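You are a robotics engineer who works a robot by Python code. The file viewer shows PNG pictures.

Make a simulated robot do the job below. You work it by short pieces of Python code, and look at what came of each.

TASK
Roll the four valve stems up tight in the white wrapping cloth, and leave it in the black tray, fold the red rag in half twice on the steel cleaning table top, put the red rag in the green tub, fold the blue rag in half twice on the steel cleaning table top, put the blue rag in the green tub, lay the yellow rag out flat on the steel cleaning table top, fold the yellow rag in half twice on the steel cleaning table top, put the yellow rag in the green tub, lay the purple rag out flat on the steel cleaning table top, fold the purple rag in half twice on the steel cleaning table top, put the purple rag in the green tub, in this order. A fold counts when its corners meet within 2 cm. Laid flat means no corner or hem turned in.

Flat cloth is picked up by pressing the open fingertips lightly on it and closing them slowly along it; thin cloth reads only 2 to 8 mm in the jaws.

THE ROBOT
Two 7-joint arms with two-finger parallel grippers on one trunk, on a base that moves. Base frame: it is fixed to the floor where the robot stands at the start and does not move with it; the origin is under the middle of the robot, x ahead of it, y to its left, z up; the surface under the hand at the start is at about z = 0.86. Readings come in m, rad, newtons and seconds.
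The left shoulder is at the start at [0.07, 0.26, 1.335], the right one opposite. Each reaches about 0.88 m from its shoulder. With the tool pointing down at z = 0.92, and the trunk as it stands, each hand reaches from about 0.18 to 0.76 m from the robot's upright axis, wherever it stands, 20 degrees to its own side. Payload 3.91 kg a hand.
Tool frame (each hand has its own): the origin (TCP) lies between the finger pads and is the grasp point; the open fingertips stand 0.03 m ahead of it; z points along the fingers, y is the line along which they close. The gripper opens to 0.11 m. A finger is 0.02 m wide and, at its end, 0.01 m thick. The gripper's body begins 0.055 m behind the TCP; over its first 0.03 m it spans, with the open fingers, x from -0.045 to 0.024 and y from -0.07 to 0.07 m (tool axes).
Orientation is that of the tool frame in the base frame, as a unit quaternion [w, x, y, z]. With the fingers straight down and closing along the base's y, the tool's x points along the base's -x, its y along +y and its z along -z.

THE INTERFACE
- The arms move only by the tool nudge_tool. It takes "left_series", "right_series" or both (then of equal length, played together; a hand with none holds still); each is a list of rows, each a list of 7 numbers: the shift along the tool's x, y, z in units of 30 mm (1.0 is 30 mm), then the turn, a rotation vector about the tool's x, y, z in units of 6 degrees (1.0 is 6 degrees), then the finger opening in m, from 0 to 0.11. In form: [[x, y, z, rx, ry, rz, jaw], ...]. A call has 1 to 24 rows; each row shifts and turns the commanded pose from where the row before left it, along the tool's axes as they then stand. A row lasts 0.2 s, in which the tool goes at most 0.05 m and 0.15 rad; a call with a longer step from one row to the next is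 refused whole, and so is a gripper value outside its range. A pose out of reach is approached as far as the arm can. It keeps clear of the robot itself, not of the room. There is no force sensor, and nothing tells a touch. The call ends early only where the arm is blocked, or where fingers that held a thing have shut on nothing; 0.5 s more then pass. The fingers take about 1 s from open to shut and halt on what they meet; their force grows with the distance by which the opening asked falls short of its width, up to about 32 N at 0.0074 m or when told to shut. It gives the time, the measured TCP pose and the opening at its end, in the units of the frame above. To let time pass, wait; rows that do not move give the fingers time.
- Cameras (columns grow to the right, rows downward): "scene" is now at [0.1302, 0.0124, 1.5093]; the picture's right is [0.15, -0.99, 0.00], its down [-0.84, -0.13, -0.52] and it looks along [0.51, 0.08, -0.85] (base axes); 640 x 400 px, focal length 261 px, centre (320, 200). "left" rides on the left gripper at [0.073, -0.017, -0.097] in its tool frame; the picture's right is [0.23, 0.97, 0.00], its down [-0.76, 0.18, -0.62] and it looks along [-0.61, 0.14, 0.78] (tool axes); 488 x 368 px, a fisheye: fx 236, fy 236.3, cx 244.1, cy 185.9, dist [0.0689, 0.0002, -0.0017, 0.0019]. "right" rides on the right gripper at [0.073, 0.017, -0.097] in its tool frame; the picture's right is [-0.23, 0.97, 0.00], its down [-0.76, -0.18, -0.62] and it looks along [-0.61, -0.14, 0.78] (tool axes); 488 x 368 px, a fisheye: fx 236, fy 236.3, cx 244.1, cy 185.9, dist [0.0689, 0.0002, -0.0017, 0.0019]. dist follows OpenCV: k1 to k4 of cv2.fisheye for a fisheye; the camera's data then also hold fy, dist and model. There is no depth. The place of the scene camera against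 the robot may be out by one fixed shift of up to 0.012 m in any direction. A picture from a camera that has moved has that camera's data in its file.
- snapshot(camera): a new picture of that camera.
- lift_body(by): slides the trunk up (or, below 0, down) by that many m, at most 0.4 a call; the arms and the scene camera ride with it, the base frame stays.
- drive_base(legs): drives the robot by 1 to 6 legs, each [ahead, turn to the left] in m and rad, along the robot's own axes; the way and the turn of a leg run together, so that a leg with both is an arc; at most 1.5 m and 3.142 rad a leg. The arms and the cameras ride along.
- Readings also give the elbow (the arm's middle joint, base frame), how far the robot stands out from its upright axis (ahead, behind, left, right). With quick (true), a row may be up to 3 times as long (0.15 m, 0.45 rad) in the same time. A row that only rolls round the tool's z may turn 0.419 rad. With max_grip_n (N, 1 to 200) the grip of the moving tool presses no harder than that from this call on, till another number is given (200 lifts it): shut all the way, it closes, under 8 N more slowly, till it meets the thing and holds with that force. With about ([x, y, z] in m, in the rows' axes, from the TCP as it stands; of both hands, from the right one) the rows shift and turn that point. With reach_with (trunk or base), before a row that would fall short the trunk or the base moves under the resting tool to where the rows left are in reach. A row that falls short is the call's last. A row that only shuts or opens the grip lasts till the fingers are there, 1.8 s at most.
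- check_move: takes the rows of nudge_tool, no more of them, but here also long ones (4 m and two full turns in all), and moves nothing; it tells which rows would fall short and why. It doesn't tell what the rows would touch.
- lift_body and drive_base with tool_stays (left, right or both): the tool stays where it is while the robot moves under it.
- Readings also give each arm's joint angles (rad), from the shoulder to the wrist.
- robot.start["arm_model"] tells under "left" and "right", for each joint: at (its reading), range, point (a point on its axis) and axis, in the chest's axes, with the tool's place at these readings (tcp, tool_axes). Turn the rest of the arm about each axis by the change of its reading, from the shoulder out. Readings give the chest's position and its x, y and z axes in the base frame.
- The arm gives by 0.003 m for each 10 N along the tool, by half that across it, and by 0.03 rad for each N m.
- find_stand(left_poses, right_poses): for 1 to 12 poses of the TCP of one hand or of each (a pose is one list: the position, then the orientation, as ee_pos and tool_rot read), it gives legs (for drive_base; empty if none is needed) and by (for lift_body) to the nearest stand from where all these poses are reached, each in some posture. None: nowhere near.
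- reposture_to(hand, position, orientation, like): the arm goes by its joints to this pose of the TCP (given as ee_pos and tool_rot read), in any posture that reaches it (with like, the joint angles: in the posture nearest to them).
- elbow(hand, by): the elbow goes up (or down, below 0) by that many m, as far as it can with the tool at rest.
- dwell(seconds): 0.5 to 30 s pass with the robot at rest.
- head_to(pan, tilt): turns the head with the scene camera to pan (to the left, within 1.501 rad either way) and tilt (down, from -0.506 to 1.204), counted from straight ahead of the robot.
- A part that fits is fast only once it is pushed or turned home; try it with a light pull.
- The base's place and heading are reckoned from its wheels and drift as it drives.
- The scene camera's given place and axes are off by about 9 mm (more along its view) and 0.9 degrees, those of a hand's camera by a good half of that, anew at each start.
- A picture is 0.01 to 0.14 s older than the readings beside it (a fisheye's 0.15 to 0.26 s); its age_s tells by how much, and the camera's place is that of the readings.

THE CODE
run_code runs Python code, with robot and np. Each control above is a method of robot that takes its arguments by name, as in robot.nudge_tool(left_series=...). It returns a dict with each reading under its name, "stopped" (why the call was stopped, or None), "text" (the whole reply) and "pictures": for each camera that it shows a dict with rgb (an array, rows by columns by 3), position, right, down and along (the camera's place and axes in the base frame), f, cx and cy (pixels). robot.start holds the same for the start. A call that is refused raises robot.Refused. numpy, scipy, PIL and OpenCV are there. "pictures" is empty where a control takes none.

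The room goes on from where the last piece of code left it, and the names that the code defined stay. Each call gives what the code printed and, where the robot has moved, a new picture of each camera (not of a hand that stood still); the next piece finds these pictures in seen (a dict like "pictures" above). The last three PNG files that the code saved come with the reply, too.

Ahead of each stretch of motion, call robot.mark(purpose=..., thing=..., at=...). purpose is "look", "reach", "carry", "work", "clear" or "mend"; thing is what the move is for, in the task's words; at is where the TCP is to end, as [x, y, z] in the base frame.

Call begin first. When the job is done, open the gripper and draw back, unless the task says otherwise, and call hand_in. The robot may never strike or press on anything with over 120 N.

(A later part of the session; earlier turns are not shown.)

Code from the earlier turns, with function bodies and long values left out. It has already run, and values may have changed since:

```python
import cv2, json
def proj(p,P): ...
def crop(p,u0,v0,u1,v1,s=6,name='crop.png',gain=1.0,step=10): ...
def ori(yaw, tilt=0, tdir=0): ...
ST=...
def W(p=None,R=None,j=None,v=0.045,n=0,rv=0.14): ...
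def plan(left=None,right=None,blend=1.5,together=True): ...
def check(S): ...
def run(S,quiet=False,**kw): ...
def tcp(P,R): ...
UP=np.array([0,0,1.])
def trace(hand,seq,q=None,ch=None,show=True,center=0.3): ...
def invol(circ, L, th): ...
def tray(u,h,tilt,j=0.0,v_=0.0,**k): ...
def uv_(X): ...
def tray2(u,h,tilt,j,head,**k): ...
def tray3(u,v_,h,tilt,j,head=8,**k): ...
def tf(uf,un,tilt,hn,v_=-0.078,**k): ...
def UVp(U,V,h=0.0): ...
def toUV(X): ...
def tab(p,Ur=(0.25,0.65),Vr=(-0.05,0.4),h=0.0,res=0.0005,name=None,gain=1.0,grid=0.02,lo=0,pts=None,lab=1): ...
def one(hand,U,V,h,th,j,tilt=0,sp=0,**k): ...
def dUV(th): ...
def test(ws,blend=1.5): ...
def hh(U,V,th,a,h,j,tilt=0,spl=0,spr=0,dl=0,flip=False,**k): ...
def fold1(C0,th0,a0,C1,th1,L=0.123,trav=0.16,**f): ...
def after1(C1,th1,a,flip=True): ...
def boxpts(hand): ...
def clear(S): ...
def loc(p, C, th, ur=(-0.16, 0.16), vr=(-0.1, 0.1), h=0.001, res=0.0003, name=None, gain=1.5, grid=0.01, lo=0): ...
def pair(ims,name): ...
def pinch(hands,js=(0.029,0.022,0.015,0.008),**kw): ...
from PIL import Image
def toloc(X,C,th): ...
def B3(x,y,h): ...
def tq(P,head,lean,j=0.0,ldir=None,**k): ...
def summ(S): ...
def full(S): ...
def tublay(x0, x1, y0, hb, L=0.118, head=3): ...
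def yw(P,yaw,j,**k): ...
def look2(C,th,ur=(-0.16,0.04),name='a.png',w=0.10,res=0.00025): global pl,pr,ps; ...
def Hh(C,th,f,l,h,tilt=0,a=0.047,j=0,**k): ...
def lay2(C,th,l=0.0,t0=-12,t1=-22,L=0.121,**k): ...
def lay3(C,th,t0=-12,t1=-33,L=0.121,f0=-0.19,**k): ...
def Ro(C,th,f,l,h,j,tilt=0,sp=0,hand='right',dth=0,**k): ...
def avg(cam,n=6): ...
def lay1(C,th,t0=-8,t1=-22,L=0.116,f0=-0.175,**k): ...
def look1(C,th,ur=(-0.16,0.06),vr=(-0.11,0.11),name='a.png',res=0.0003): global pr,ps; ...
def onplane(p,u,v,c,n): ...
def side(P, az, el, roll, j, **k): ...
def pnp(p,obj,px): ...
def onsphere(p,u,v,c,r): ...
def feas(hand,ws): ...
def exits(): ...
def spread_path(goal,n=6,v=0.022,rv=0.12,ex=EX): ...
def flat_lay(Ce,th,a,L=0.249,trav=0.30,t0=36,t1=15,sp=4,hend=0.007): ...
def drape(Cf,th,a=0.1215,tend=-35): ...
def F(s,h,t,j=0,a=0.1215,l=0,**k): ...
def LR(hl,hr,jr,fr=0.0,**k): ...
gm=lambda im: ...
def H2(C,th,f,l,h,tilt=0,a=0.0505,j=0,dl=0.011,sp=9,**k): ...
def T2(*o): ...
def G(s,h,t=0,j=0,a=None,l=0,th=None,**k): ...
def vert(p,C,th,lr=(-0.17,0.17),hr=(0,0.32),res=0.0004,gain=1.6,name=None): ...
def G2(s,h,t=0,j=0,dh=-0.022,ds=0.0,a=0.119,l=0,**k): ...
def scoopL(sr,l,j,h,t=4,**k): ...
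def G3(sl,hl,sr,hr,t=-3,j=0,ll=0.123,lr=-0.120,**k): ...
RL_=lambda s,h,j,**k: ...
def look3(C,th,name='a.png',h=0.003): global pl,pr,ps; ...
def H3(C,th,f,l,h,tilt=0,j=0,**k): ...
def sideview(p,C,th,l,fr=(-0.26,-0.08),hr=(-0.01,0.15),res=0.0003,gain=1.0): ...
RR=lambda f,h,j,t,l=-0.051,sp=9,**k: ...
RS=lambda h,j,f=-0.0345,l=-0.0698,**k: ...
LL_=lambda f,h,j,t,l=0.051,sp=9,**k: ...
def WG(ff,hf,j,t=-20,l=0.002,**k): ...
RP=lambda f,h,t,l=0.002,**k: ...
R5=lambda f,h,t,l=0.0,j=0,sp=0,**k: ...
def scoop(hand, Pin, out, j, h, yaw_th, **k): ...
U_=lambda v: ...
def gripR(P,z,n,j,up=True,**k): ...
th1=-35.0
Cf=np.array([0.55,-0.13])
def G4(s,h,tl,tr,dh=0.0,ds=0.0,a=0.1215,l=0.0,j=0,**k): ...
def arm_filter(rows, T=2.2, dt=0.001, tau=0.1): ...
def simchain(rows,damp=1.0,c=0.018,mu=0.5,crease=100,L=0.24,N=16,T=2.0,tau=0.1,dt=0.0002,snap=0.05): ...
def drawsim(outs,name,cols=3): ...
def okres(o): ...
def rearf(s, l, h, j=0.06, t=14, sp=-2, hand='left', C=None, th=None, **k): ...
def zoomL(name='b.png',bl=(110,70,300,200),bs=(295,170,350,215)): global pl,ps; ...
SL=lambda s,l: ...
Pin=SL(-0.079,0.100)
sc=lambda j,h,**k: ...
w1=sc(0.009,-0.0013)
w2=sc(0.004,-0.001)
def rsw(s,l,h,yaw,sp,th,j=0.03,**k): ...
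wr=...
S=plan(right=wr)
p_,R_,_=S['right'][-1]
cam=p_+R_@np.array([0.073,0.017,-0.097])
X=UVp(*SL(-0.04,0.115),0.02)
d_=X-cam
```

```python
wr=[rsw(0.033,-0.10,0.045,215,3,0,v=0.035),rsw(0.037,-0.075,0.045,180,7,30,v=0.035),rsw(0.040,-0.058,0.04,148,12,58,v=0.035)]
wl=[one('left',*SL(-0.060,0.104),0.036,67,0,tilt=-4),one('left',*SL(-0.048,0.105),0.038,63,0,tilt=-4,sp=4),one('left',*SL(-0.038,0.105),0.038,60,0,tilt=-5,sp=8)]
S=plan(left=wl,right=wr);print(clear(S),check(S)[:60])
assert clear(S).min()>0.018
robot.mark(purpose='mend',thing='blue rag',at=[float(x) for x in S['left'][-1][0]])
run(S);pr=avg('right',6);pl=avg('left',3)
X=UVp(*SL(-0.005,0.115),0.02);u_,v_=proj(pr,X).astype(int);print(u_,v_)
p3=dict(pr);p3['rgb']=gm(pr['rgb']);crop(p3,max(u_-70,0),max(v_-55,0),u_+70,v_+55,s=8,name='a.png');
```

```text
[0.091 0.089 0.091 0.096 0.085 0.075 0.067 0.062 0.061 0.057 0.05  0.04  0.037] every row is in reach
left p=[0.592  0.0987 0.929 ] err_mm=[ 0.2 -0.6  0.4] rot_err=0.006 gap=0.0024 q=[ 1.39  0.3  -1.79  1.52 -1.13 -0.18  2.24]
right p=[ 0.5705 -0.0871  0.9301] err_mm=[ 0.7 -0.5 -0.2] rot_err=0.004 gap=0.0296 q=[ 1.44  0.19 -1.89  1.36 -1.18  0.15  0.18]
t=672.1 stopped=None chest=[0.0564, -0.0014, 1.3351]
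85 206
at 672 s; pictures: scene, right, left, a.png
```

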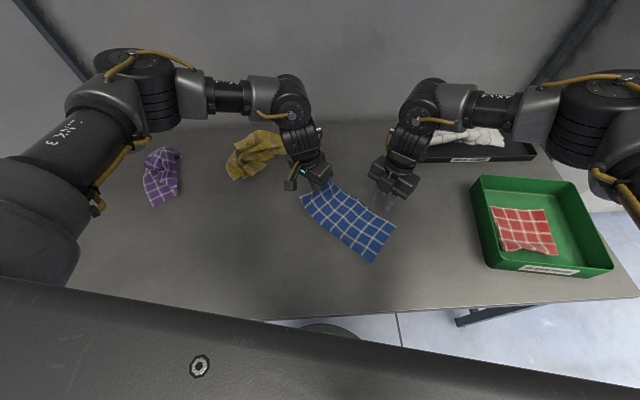

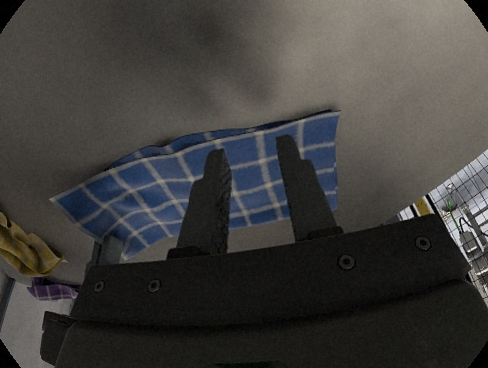

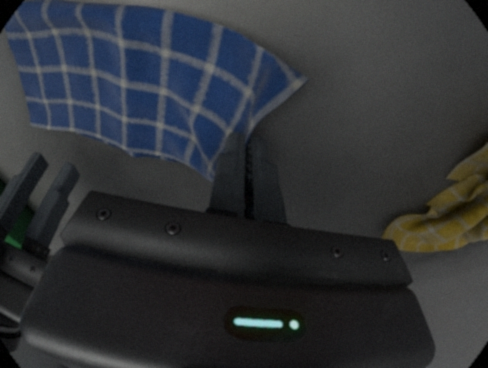

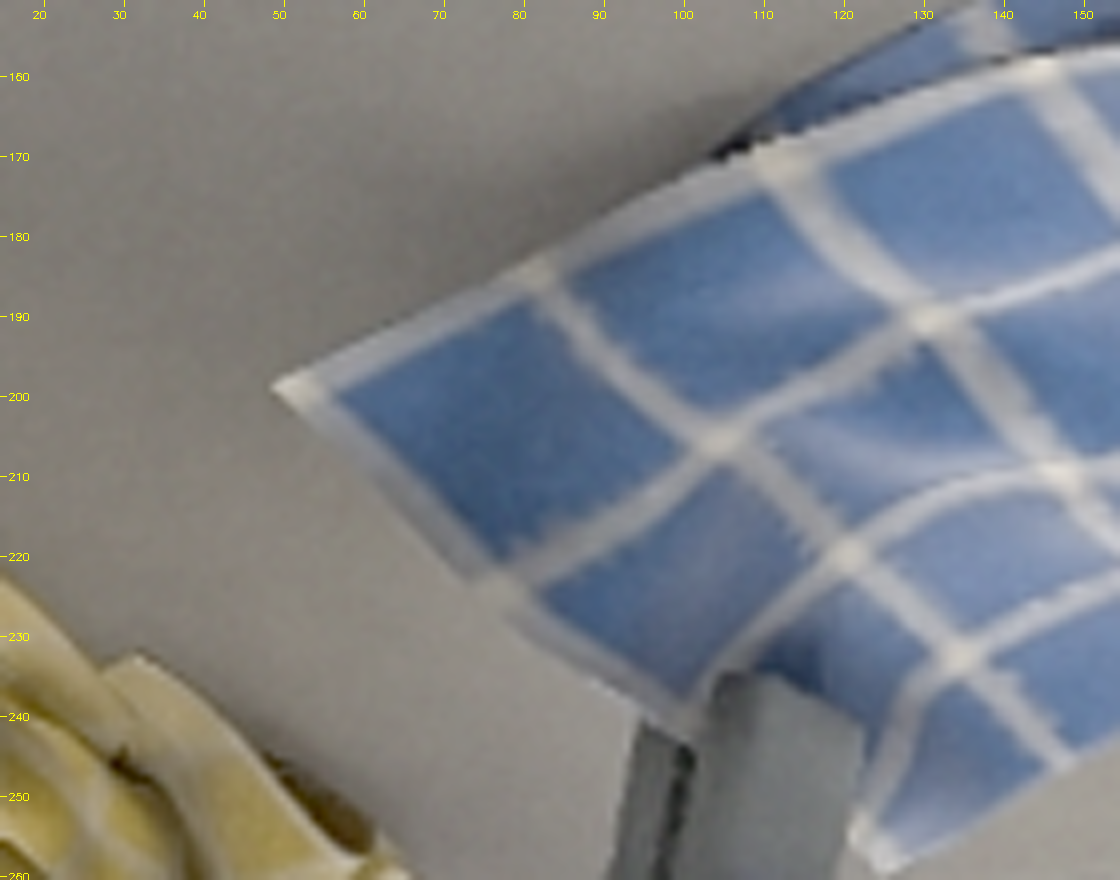

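```python
S=plan(left=[one('left',*SL(-0.036,0.100),0.055,60,0,tilt=-5,sp=38,v=0.02)]);print(clear(S),check(S)[:60]);print(trace('left',S['left'],show=False)[-1])
robot.mark(purpose='mend',thing='blue rag',at=[float(x) for x in S['left'][-1][0]])
run(S);pr=avg('right',6);pl=avg('left',3)
p3=dict(pr);p3['rgb']=gm(pr['rgb']);crop(p3,20,130,190,290,s=6,name='a.png');
```

```text
[0.038 0.041 0.048 0.056 0.064 0.067] every row is in reach
[ 0.9342  0.5852 -1.3464  1.9121 -0.8093 -0.8035  1.8306  0.0929  0.    ]
left p=[0.5783 0.1009 0.9394] err_mm=[ 0.4  0.1 -0.2] rot_err=0.003 gap=0.0024 q=[ 1.24  0.57 -1.81  1.92 -0.57 -0.73  2.  ]
t=674.0 stopped=None chest=[0.0564, -0.0013, 1.3358]
at 674 s; pictures: scene, left, a.png
```

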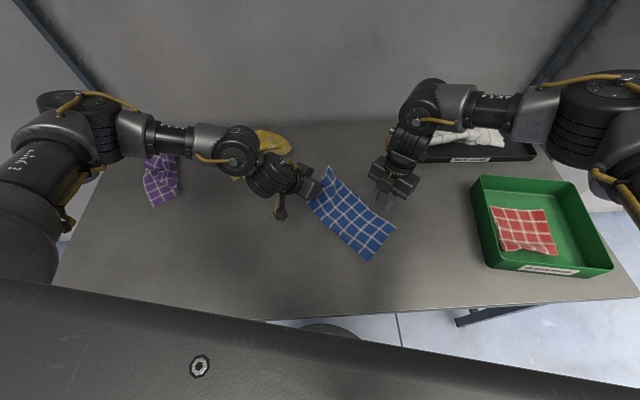

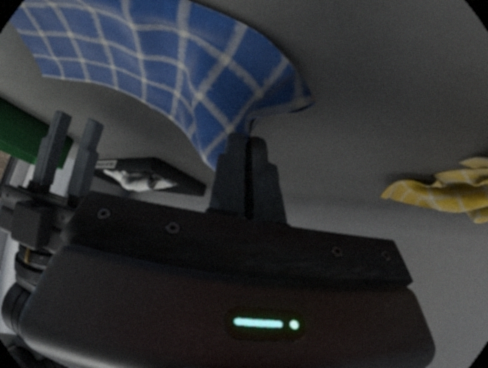

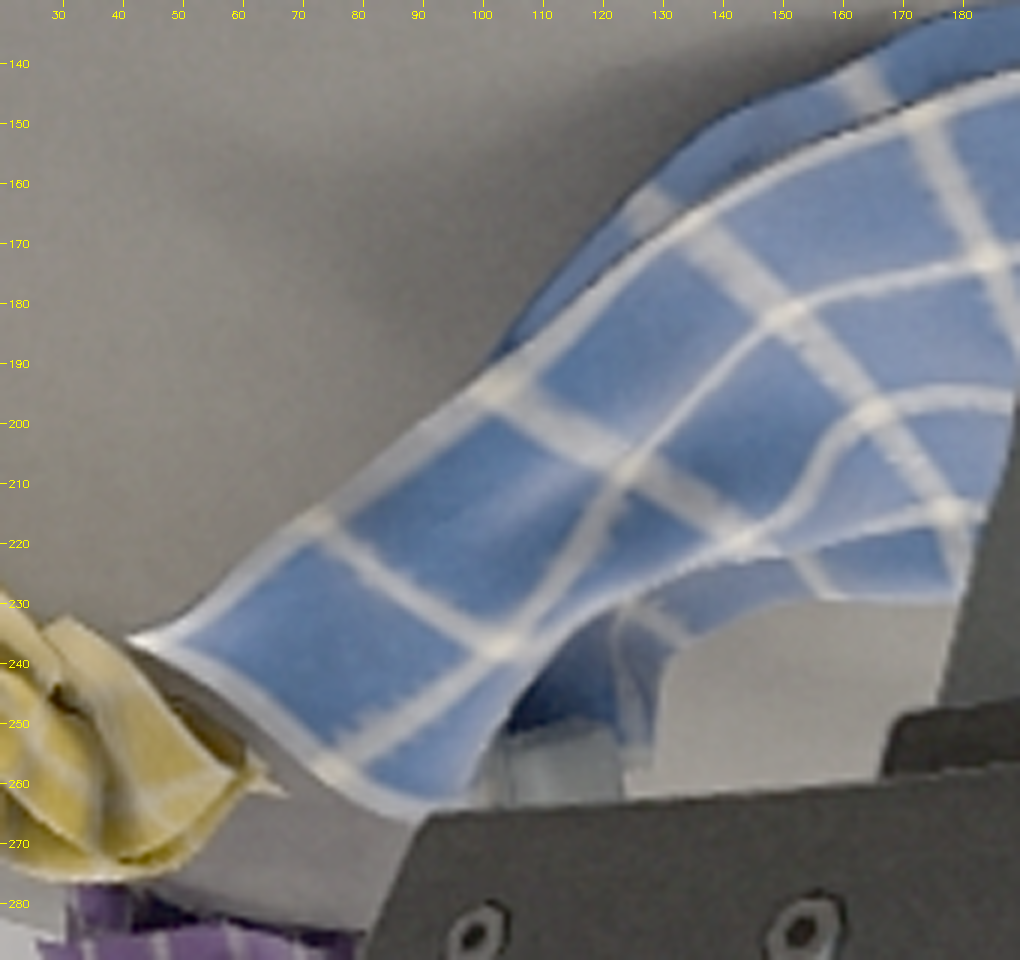

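```python
pl=avg('left',10);ps=avg('scene',8)
im=crop(pl,190,70,330,180,s=7,name=None);im=(255*(np.clip(im/255.*2.0,0,1))**0.6).astype(np.uint8)
p2=dict(ps);p2['rgb']=gm(ps['rgb']);a_=crop(p2,300,155,360,215,s=12,name=None,step=5);pair([a_,im],'a.png')
print(toloc(pl['position'],Cf,th1))
```

```text
[-0.1751  0.0775  0.1164]
at 674 s; pictures: a.png
```

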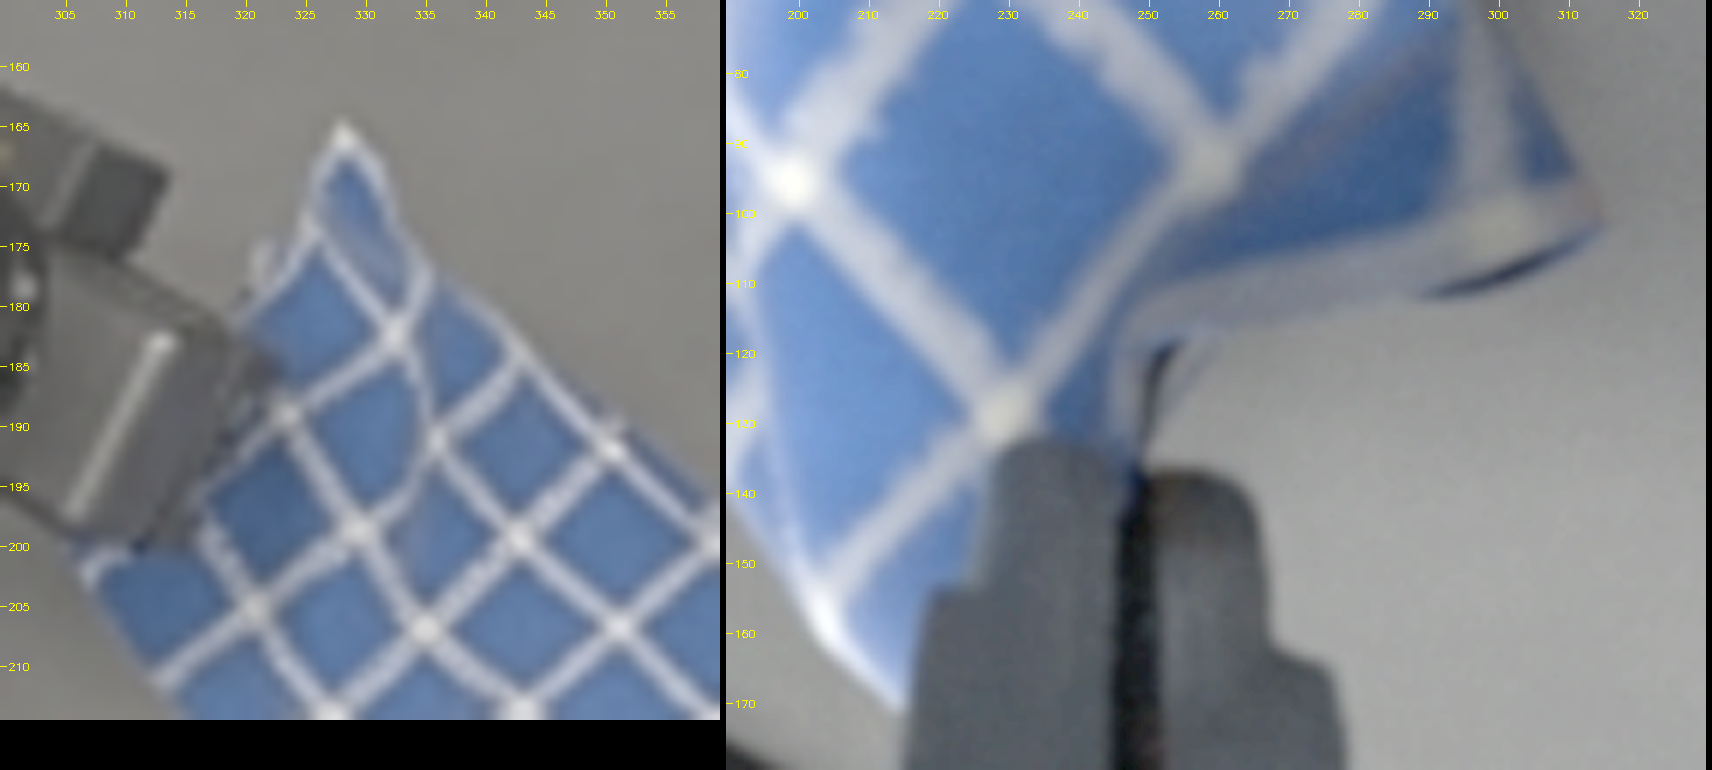

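```python
pair([loc(ps,Cf,th1,ur=(-0.16,0.07),vr=(-0.19,0.17),res=0.0004,gain=1.6,h=0.003),loc(pr,Cf,th1,ur=(-0.16,0.07),vr=(-0.19,0.10),res=0.0004,gain=1.9,h=0.003)],'a.png')
print(robot.start['arm_model']['left'].keys() if isinstance(robot.start['arm_model']['left'],dict) else '')
am=robot.start['arm_model']['left'];print([j['range'] for j in am['joints']] if 'joints' in am else am)
```

```text
dict_keys(['at', 'range', 'point', 'axis', 'slides', 'tcp', 'tool_axes'])
{'at': [-0.70546, 2.34939, 0.61436, 2.06961, -1.06954, 0.37367, 2.66058], 'range': [[-1.15192, 2.96706], [-0.40143, 2.56563], [-2.56563, 2.56563], [0.03491, 2.51327], [-1.46608, 1.46608], [-2.00713, 2.00713], [-3.00197, 3.00197]], 'point': [[0.0698, 0.1878, 0.0001], [0.0698, 0.2602, 0.0001], [0.1215, 0.341, 0.0608], [0.2697, 0.517, 0.1957], [0.4257, 0.3688, 0.1033], [0.4508, 0.3819, 0.0312], [0.4509, 0.3819, -0.0238]], 'axis': [[0.0, -1.0, 0.0], [0.7613, 0.0, -0.6483], [-0.4554, -0.7119, -0.5347], [0.0617, 0.5739, -0.8166], [-0.8248, -0.4314, -0.3655], [-0.4633, 0.8862, -0.0006], [-0.0008, 0.0003, 1.0]], 'slides': [False, False, False, False, False, False, False], 'tcp': [0.451, 0.3819, -0.1588], 'tool_axes': [[-1.0, -0.0008, -0.0008], [-0.0008, 1.0, -0.0003], [0.0008, -0.0003, -1.0]]}
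at 674 s; pictures: a.png
```

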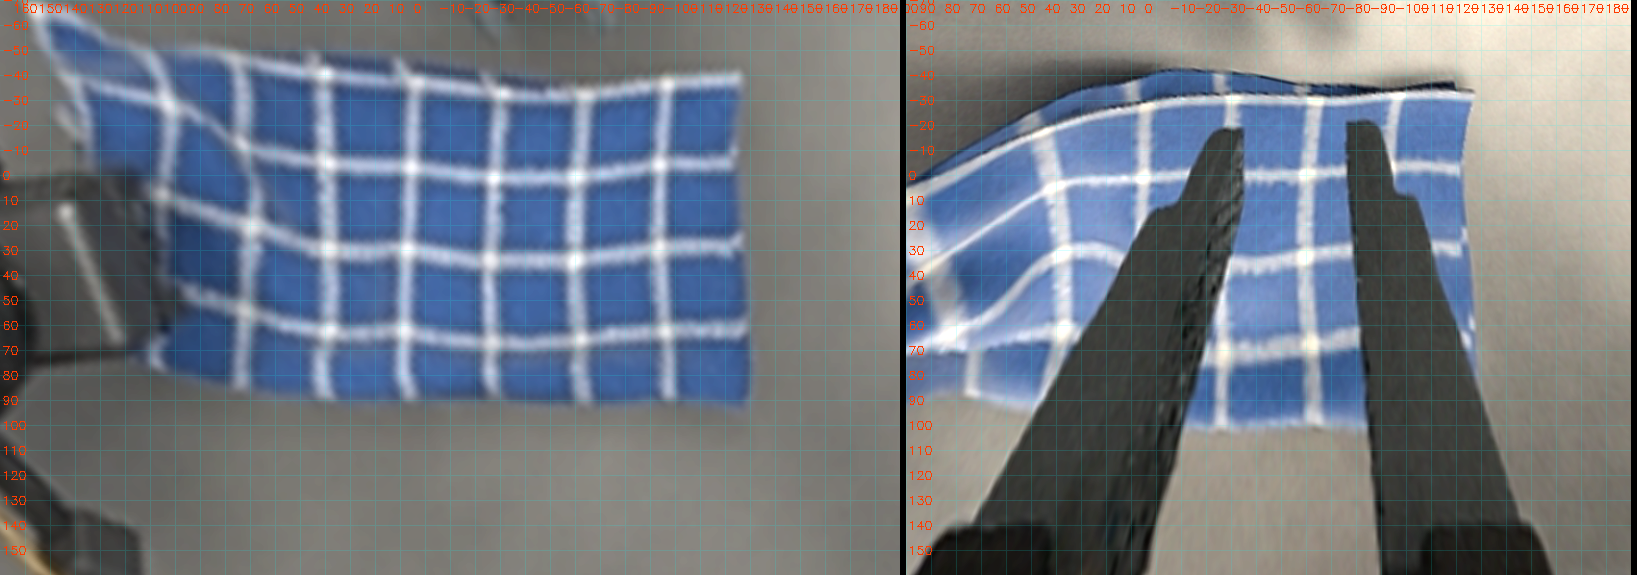

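```python
LH=lambda s,l,h,t,sp=8,th=55,j=0,**k:one('left',*SL(s,l),h,th,j,tilt=t,sp=sp,**k)
for tend in (0,15,28):
    wl=[LH(-0.038,0.070,0.088,-5,sp=22,th=57,v=0.025),LH(-0.039,0.02,0.112,0,sp=10,v=0.025),LH(-0.039,-0.03,0.098,tend*0.4,sp=5,v=0.025),LH(-0.039,-0.075,0.058,tend*0.8,sp=3,v=0.022),LH(-0.039,-0.10,0.028,tend,sp=3,v=0.018)]
    wr=[rsw(0.065,-0.085,0.05,150,14,58),rsw(0.085,-0.11,0.055,155,14,62),rsw(0.10,-0.135,0.06,160,14,66),rsw(0.10,-0.15,0.06,162,14,70),rsw(0.10,-0.155,0.06,162,14,70)]
    S=plan(left=wl,right=wr);print(tend,clear(S).min(),check(S)[:100]);print(trace('left',S['left'],show=False)[[6,-1]]);print(trace('right',S['right'],show=False)[-1])
```

```text
0 0.057 every row is in reach
[[ 1.6178 -0.0182 -1.9453  1.71   -1.1466 -0.0948  2.6712  0.0693  0.    ]
 [ 1.4009 -0.2049 -1.9212  1.4835 -1.2174 -0.1846  2.6458  0.0174  0.    ]]
[ 1.5875  0.3925 -2.1011  1.5148 -1.0703  0.287  -0.1259  0.0024  0.    ]
15 0.058 every row is in reach
[[ 1.6469 -0.0465 -1.9763  1.7258 -1.1696 -0.1211  2.7123  0.101   0.    ]
 [ 1.369  -0.3814 -1.9509  1.3529 -1.4461 -0.2726  2.7388  0.02    0.0043]]
[ 1.5875  0.3925 -2.1011  1.5148 -1.0703  0.287  -0.1259  0.0022  0.    ]
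28 0.057 left hand would fall short: row 11, 12, 13, 14 (row 11: joint 2, 5 at its end (1 is at the shoulder)
[[ 1.6648 -0.1079 -2.008   1.714  -1.1995 -0.125   2.7613  0.1308  0.    ]
 [ 1.3848 -0.3814 -2.0223  1.4133 -1.4461 -0.325   2.7971  0.0188  0.0698]]
[ 1.5875  0.3925 -2.1011  1.5148 -1.0703  0.287  -0.1259  0.0022  0.    ]
at 674 s; pictures: scene
```

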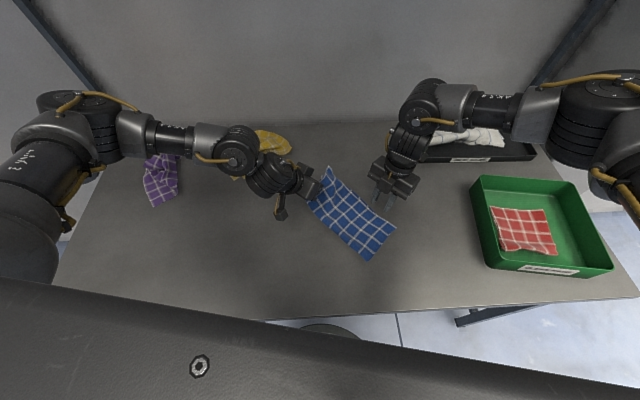

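```python
wl=[LH(-0.038,0.070,0.088,-5,sp=22,th=57,v=0.025),LH(-0.039,0.02,0.112,-2,sp=9,v=0.025),LH(-0.039,-0.03,0.098,0,sp=4,v=0.025),LH(-0.039,-0.062,0.070,2,sp=3,v=0.022)]
wr=[rsw(0.065,-0.085,0.05,150,14,58),rsw(0.085,-0.105,0.055,153,14,62),rsw(0.095,-0.12,0.06,156,14,66),rsw(0.098,-0.13,0.06,158,14,68)]
S=plan(left=wl,right=wr);print(clear(S).min(),check(S)[:100])
robot.mark(purpose='work',thing='blue rag',at=[float(x) for x in S['left'][-1][0]])
run(S);pr=avg('right',4);pl=avg('left',3);ps=avg('scene',4)
pair([loc(ps,Cf,th1,ur=(-0.13,0.08),vr=(-0.16,0.07),res=0.0004,gain=1.6,h=0.003),loc(pl,Cf,th1,ur=(-0.13,0.08),vr=(-0.16,0.07),res=0.0004,gain=1.9,h=0.003),loc(pr,Cf,th1,ur=(-0.13,0.08),vr=(-0.16,0.07),res=0.0004,gain=1.9,h=0.003)],'a.png')
Image.fromarray(cv2.resize(gm(pr['rgb']),None,fx=2.4,fy=2.4,interpolation=cv2.INTER_CUBIC)).save('b.png')
```

```text
0.059 every row is in reach
left p=[ 0.4955 -0.0418  0.961 ] err_mm=[-0.1 -0.6  0.1] rot_err=0.005 gap=0.0024 q=[ 1.49 -0.13 -1.87  1.58 -1.29 -0.14  2.67]
right p=[ 0.5779 -0.1795  0.9497] err_mm=[ 0.4 -1.3 -0.4] rot_err=0.005 gap=0.0296 q=[ 1.52  0.36 -1.96  1.42 -1.18  0.25 -0.11]
t=676.5 stopped=None chest=[0.0563, -0.0016, 1.3358]
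at 677 s; pictures: scene, right, left, a.png, b.png
```

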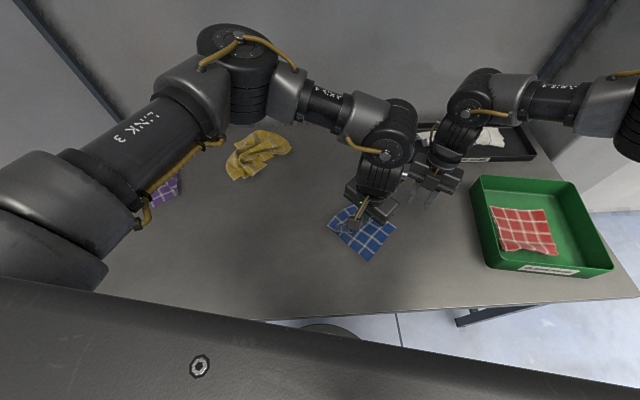

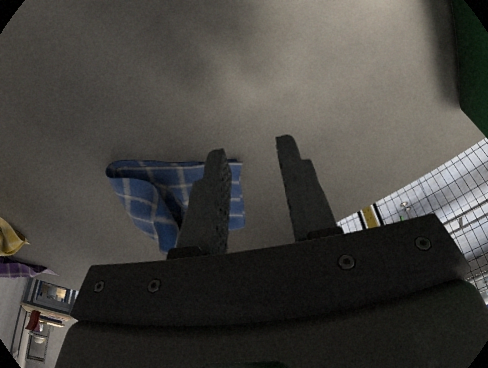

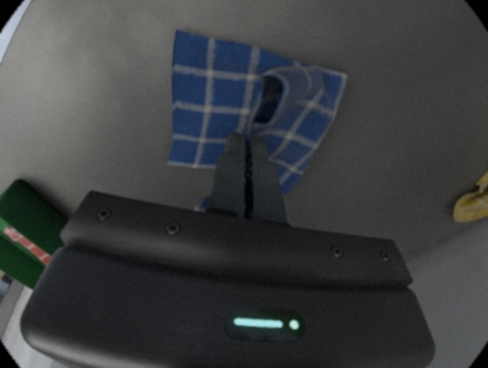

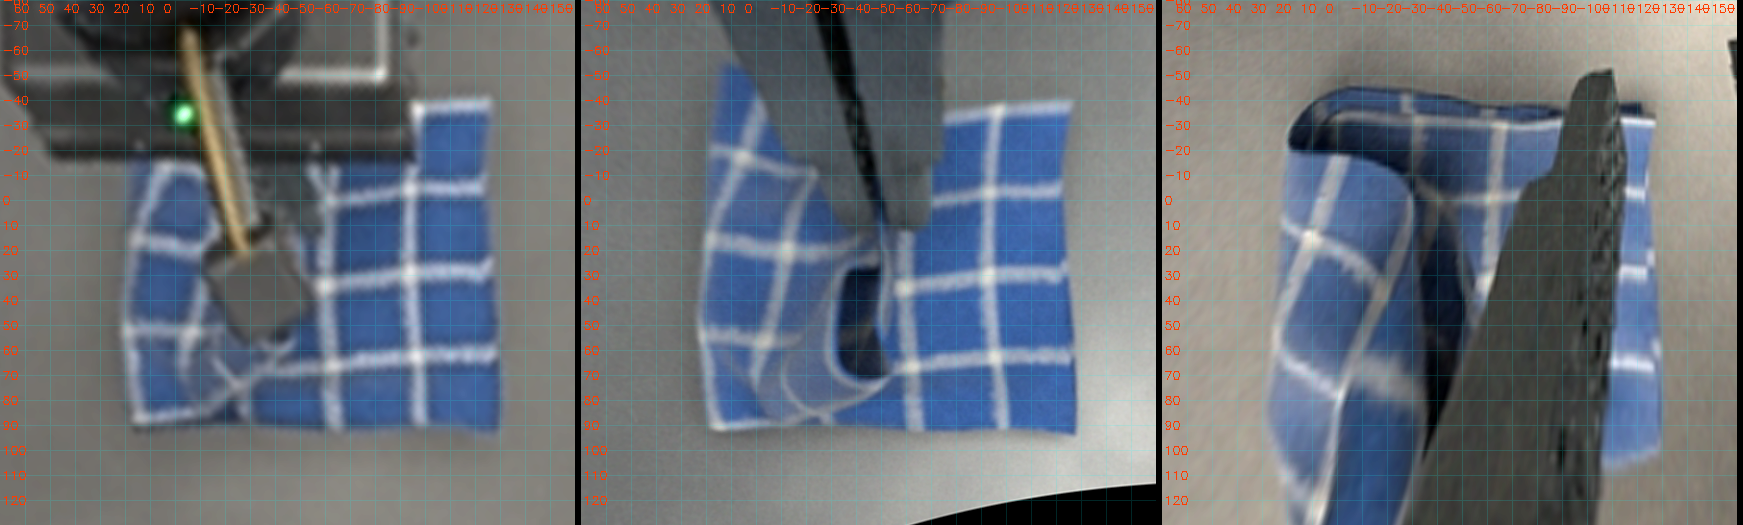

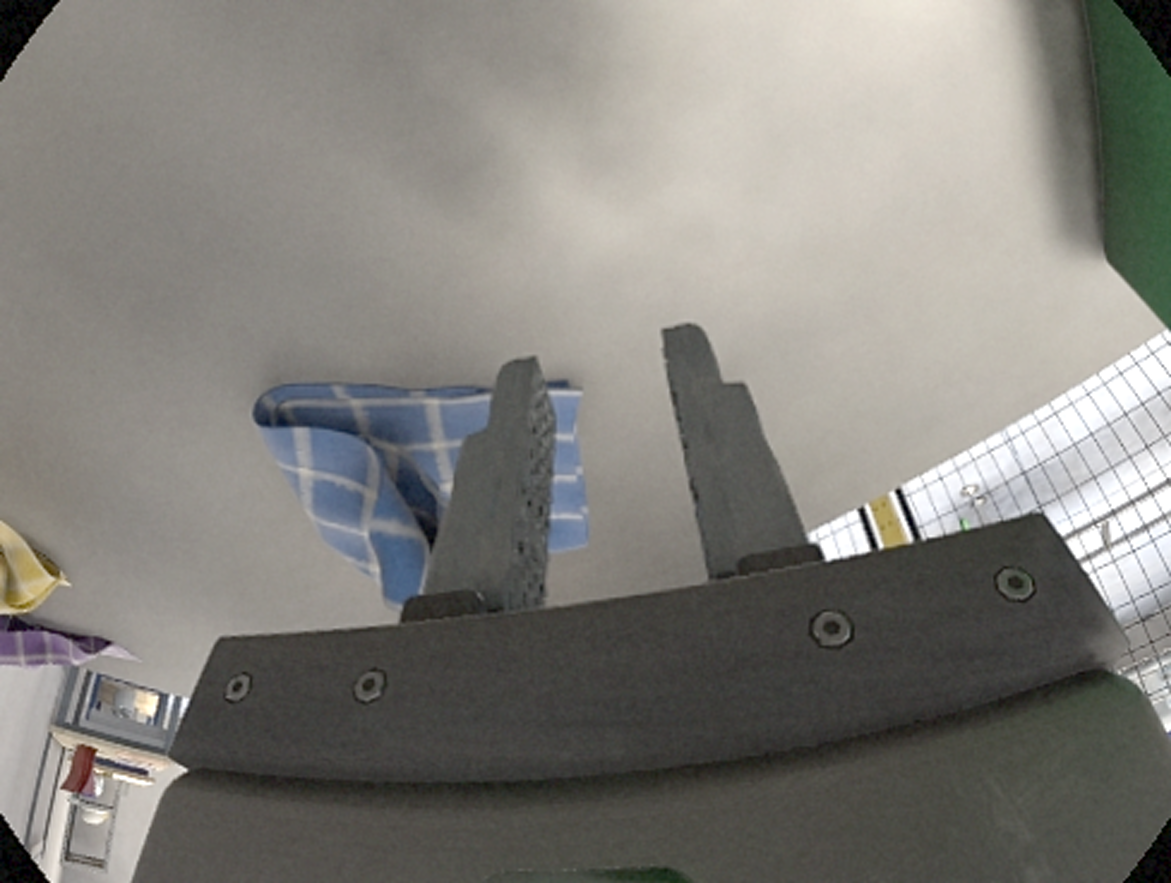

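```python
wl=[LH(-0.039,-0.085,0.048,3,sp=3,v=0.018),LH(-0.039,-0.104,0.028,3,sp=3,v=0.015)]
wr=[rsw(0.090,-0.142,0.05,155,22,65),rsw(0.078,-0.155,0.04,152,30,62)]
S=plan(left=wl,right=wr);print(clear(S).min(),check(S)[:100]);print(trace('right',S['right'],show=False)[-1])
robot.mark(purpose='work',thing='blue rag',at=[float(x) for x in S['left'][-1][0]])
run(S)
def view3(name='a.png',ur=(-0.13,0.08),vr=(-0.16,0.05),h=0.003,C=None,th=None):
    global pr,pl,ps
    C=Cf if C is None else C;th=th1 if th is None else th
    pr=avg('right',4);pl=avg('left',3);ps=avg('scene',4)
    pair([loc(p,C,th,ur=ur,vr=vr,res=0.00035,gain=g,h=h) for p,g in((ps,1.6),(pl,1.9),(pr,1.9))],name)
view3()
p3=dict(pr);p3['rgb']=gm(pr['rgb']);crop(p3,60,80,300,260,s=5,name='b.png',step=20);
```

```text
0.06 every row is in reach
[ 1.5044  0.3478 -2.1482  1.281  -1.0336  0.6225 -0.1158  0.0236  0.    ]
left p=[ 0.4718 -0.0765  0.9192] err_mm=[ 0.6 -0.5  0.3] rot_err=0.008 gap=0.0024 q=[ 1.4  -0.25 -1.92  1.46 -1.26 -0.2   2.68]
right p=[ 0.5533 -0.1924  0.9264] err_mm=[ 0.1 -0.8 -0.6] rot_err=0.007 gap=0.0296 q=[ 1.43  0.38 -1.97  1.24 -1.21  0.52 -0.21]
t=678.3 stopped=None chest=[0.0563, -0.0016, 1.3358]
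at 678 s; pictures: scene, right, left, a.png, b.png
```

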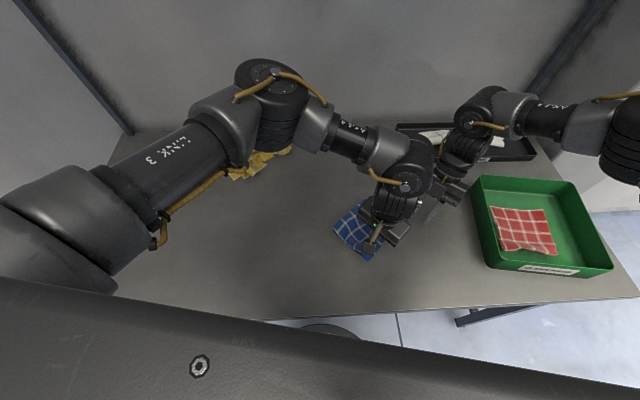

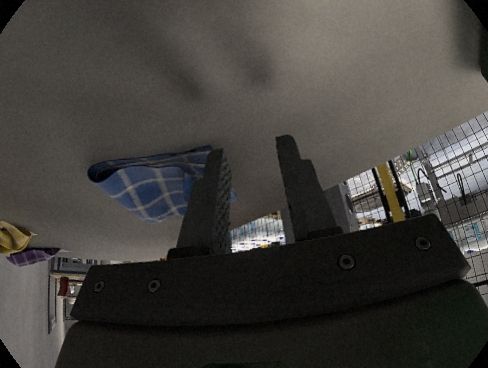

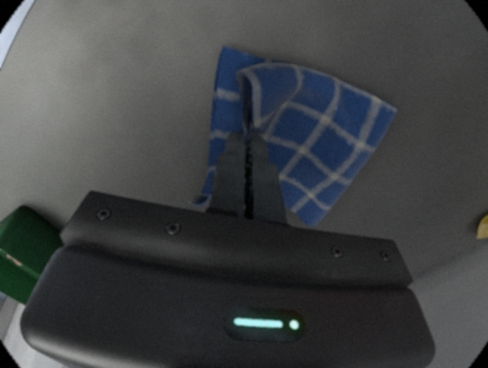

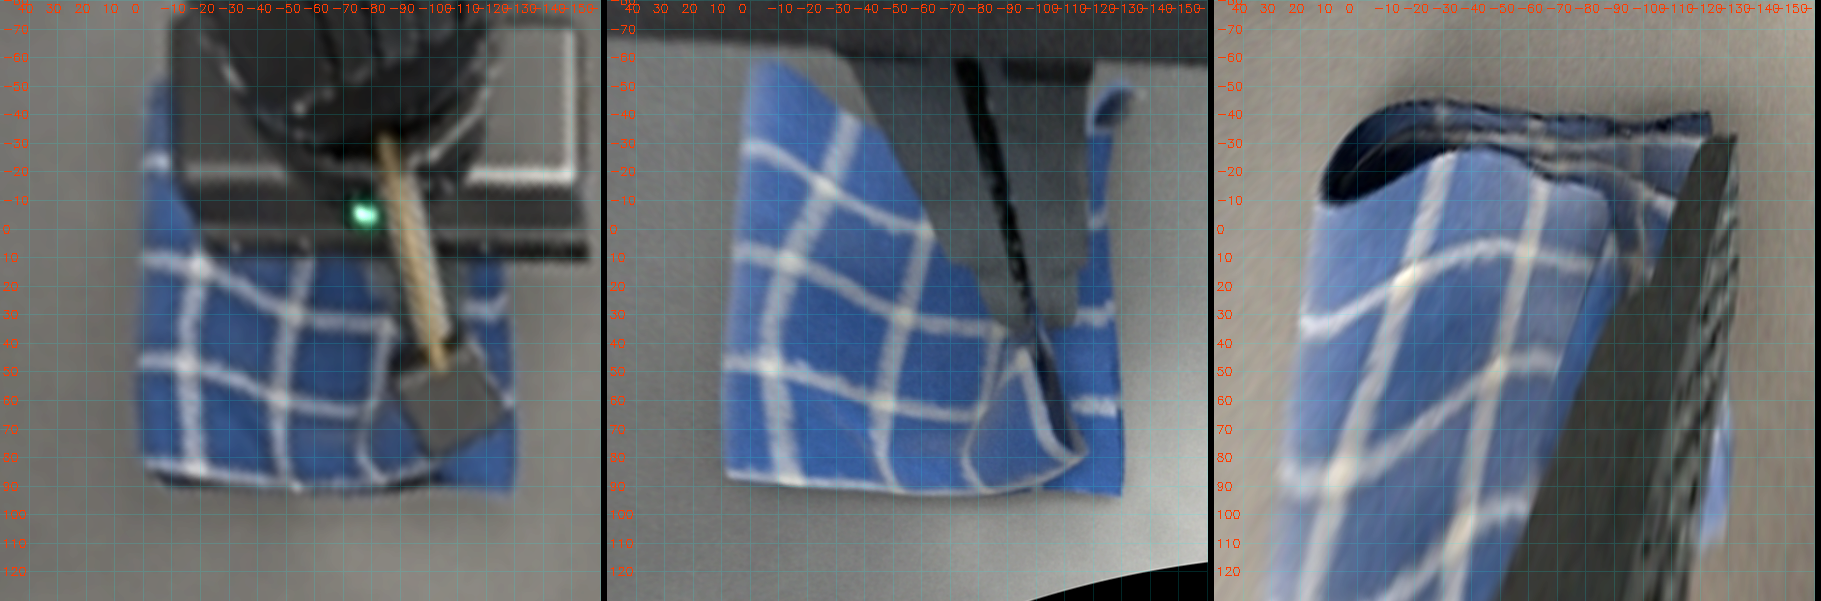

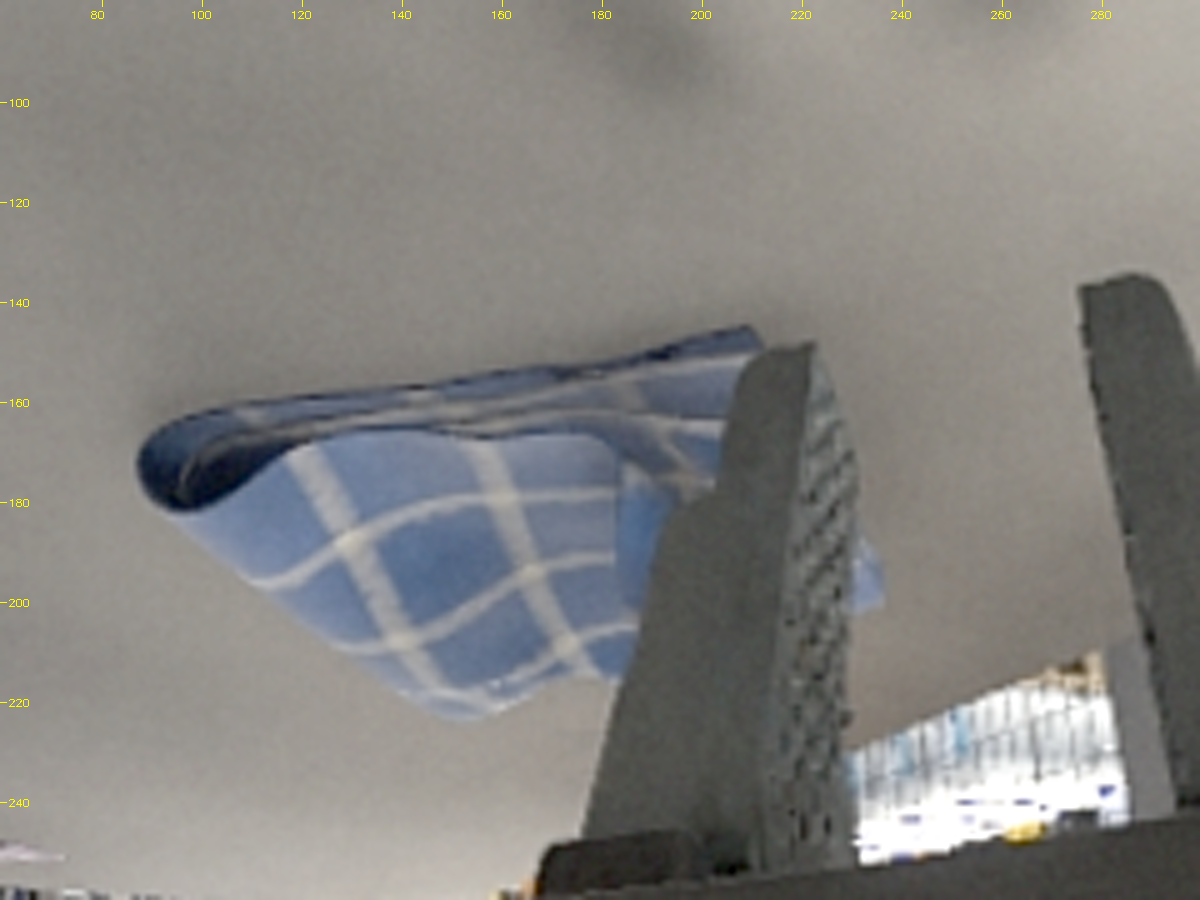

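```python
wl=[LH(-0.038,-0.117,0.014,3,sp=3,v=0.008)]
wr=[rsw(0.078,-0.150,0.04,152,30,62,j=0.075)]
S=plan(left=wl,right=wr);print(clear(S).min(),check(S)[:100])
robot.mark(purpose='work',thing='blue rag',at=[float(x) for x in S['left'][-1][0]])
run(S);view3()
p3=dict(pr);p3['rgb']=gm(pr['rgb']);crop(p3,80,110,280,240,s=6,name='b.png',step=20);
```

```text
0.072 every row is in reach
left p=[ 0.4648 -0.0876  0.9054] err_mm=[ 0.2 -0.4  0.5] rot_err=0.007 gap=0.0024 q=[ 1.36 -0.28 -1.94  1.41 -1.25 -0.22  2.66]
right p=[ 0.5561 -0.1886  0.9264] err_mm=[-0.  -1.1 -0.6] rot_err=0.001 gap=0.0748 q=[ 1.43  0.36 -1.97  1.21 -1.21  0.54 -0.22]
t=679.3 stopped=None chest=[0.0563, -0.0015, 1.3358]
at 679 s; pictures: scene, right, left, a.png, b.png
```

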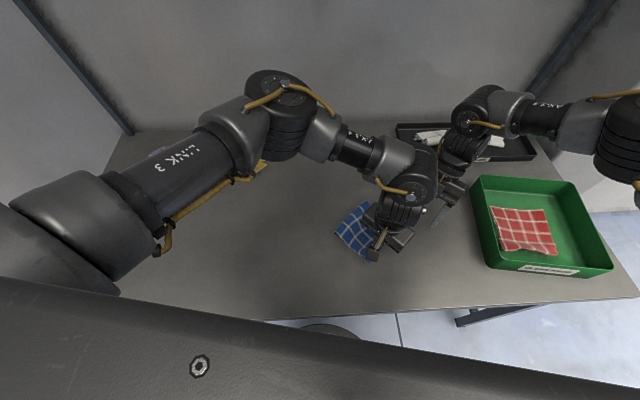

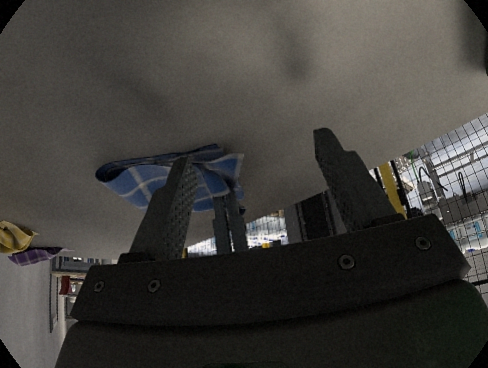

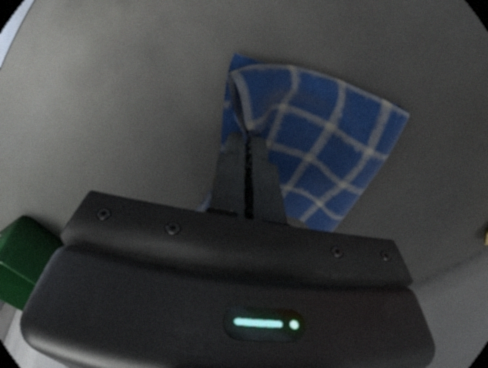

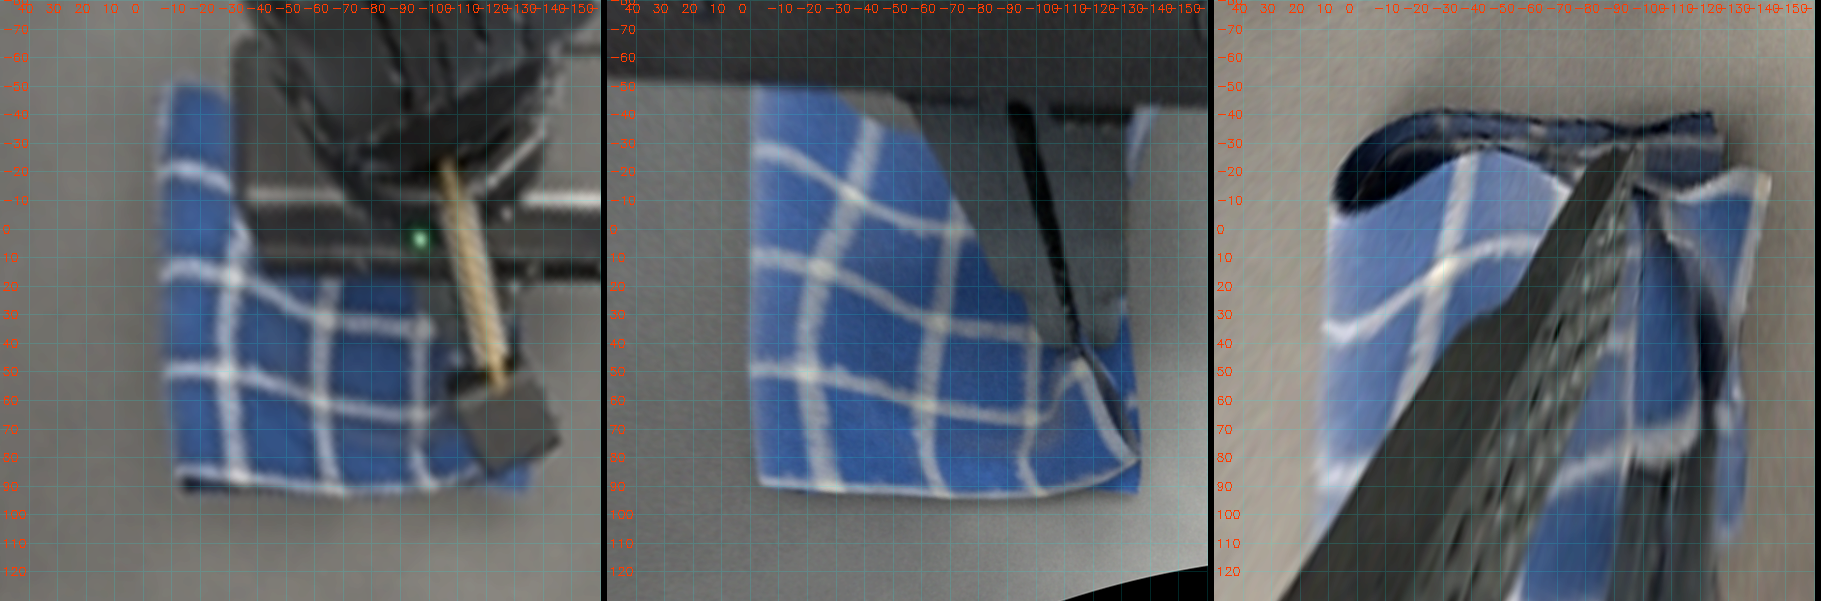

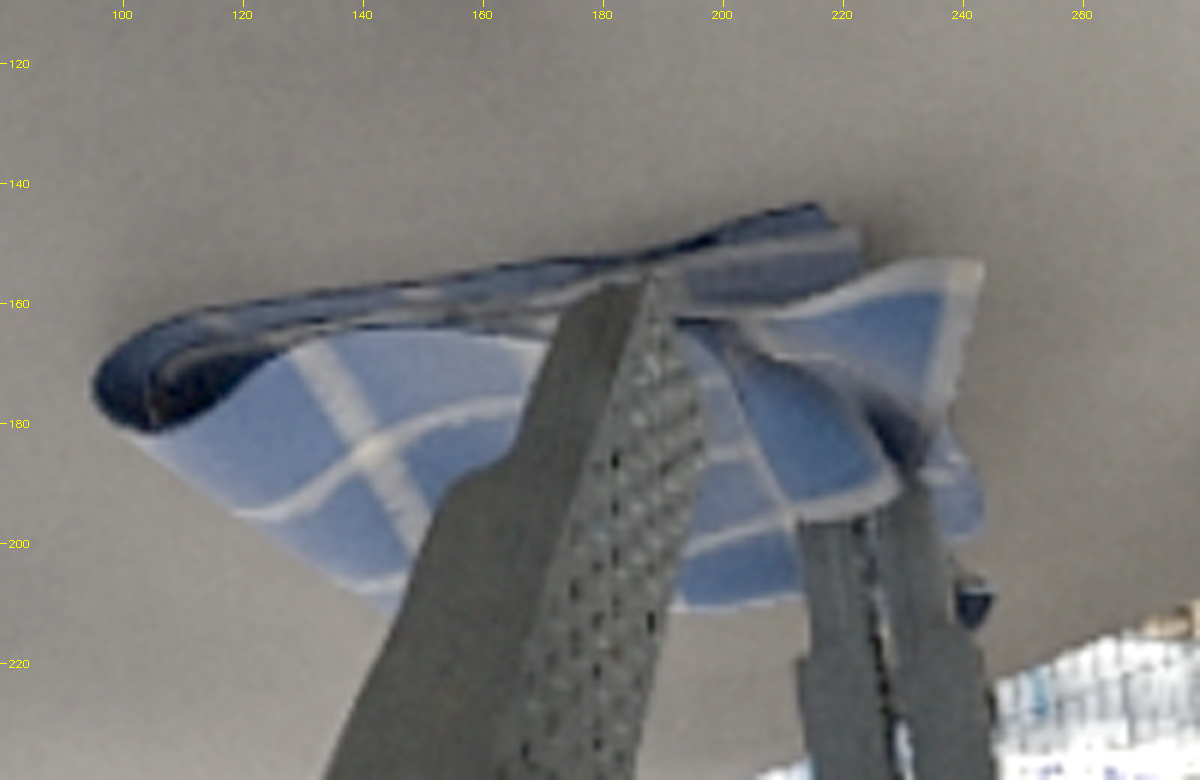

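```python
wl=[LH(-0.038,-0.114,0.012,3,sp=3,v=0.006),LH(-0.038,-0.118,0.012,2,sp=3,j=0.012,n=1.5),LH(-0.038,-0.131,0.014,0,sp=3,j=0.028,n=2),LH(-0.042,-0.130,0.045,0,sp=4,j=0.028,v=0.022),LH(-0.062,-0.075,0.055,-3,sp=9,j=0.028,v=0.03)]
S=plan(left=wl);print(clear(S).min(),check(S)[:100])
robot.mark(purpose='clear',thing='blue rag',at=[float(x) for x in S['left'][-1][0]])
run(S);view3()
p3=dict(pr);p3['rgb']=gm(pr['rgb']);crop(p3,80,110,280,240,s=6,name='b.png',step=20);
```

```text
0.072 every row is in reach
left p=[ 0.4682 -0.0358  0.9457] err_mm=[-0.  -1.1  0.1] rot_err=0.004 gap=0.0289 q=[ 1.43 -0.04 -1.87  1.77 -1.2  -0.33  2.73]
t=681.8 stopped=None chest=[0.0563, -0.0017, 1.335]
at 682 s; pictures: scene, left, a.png, b.png
```

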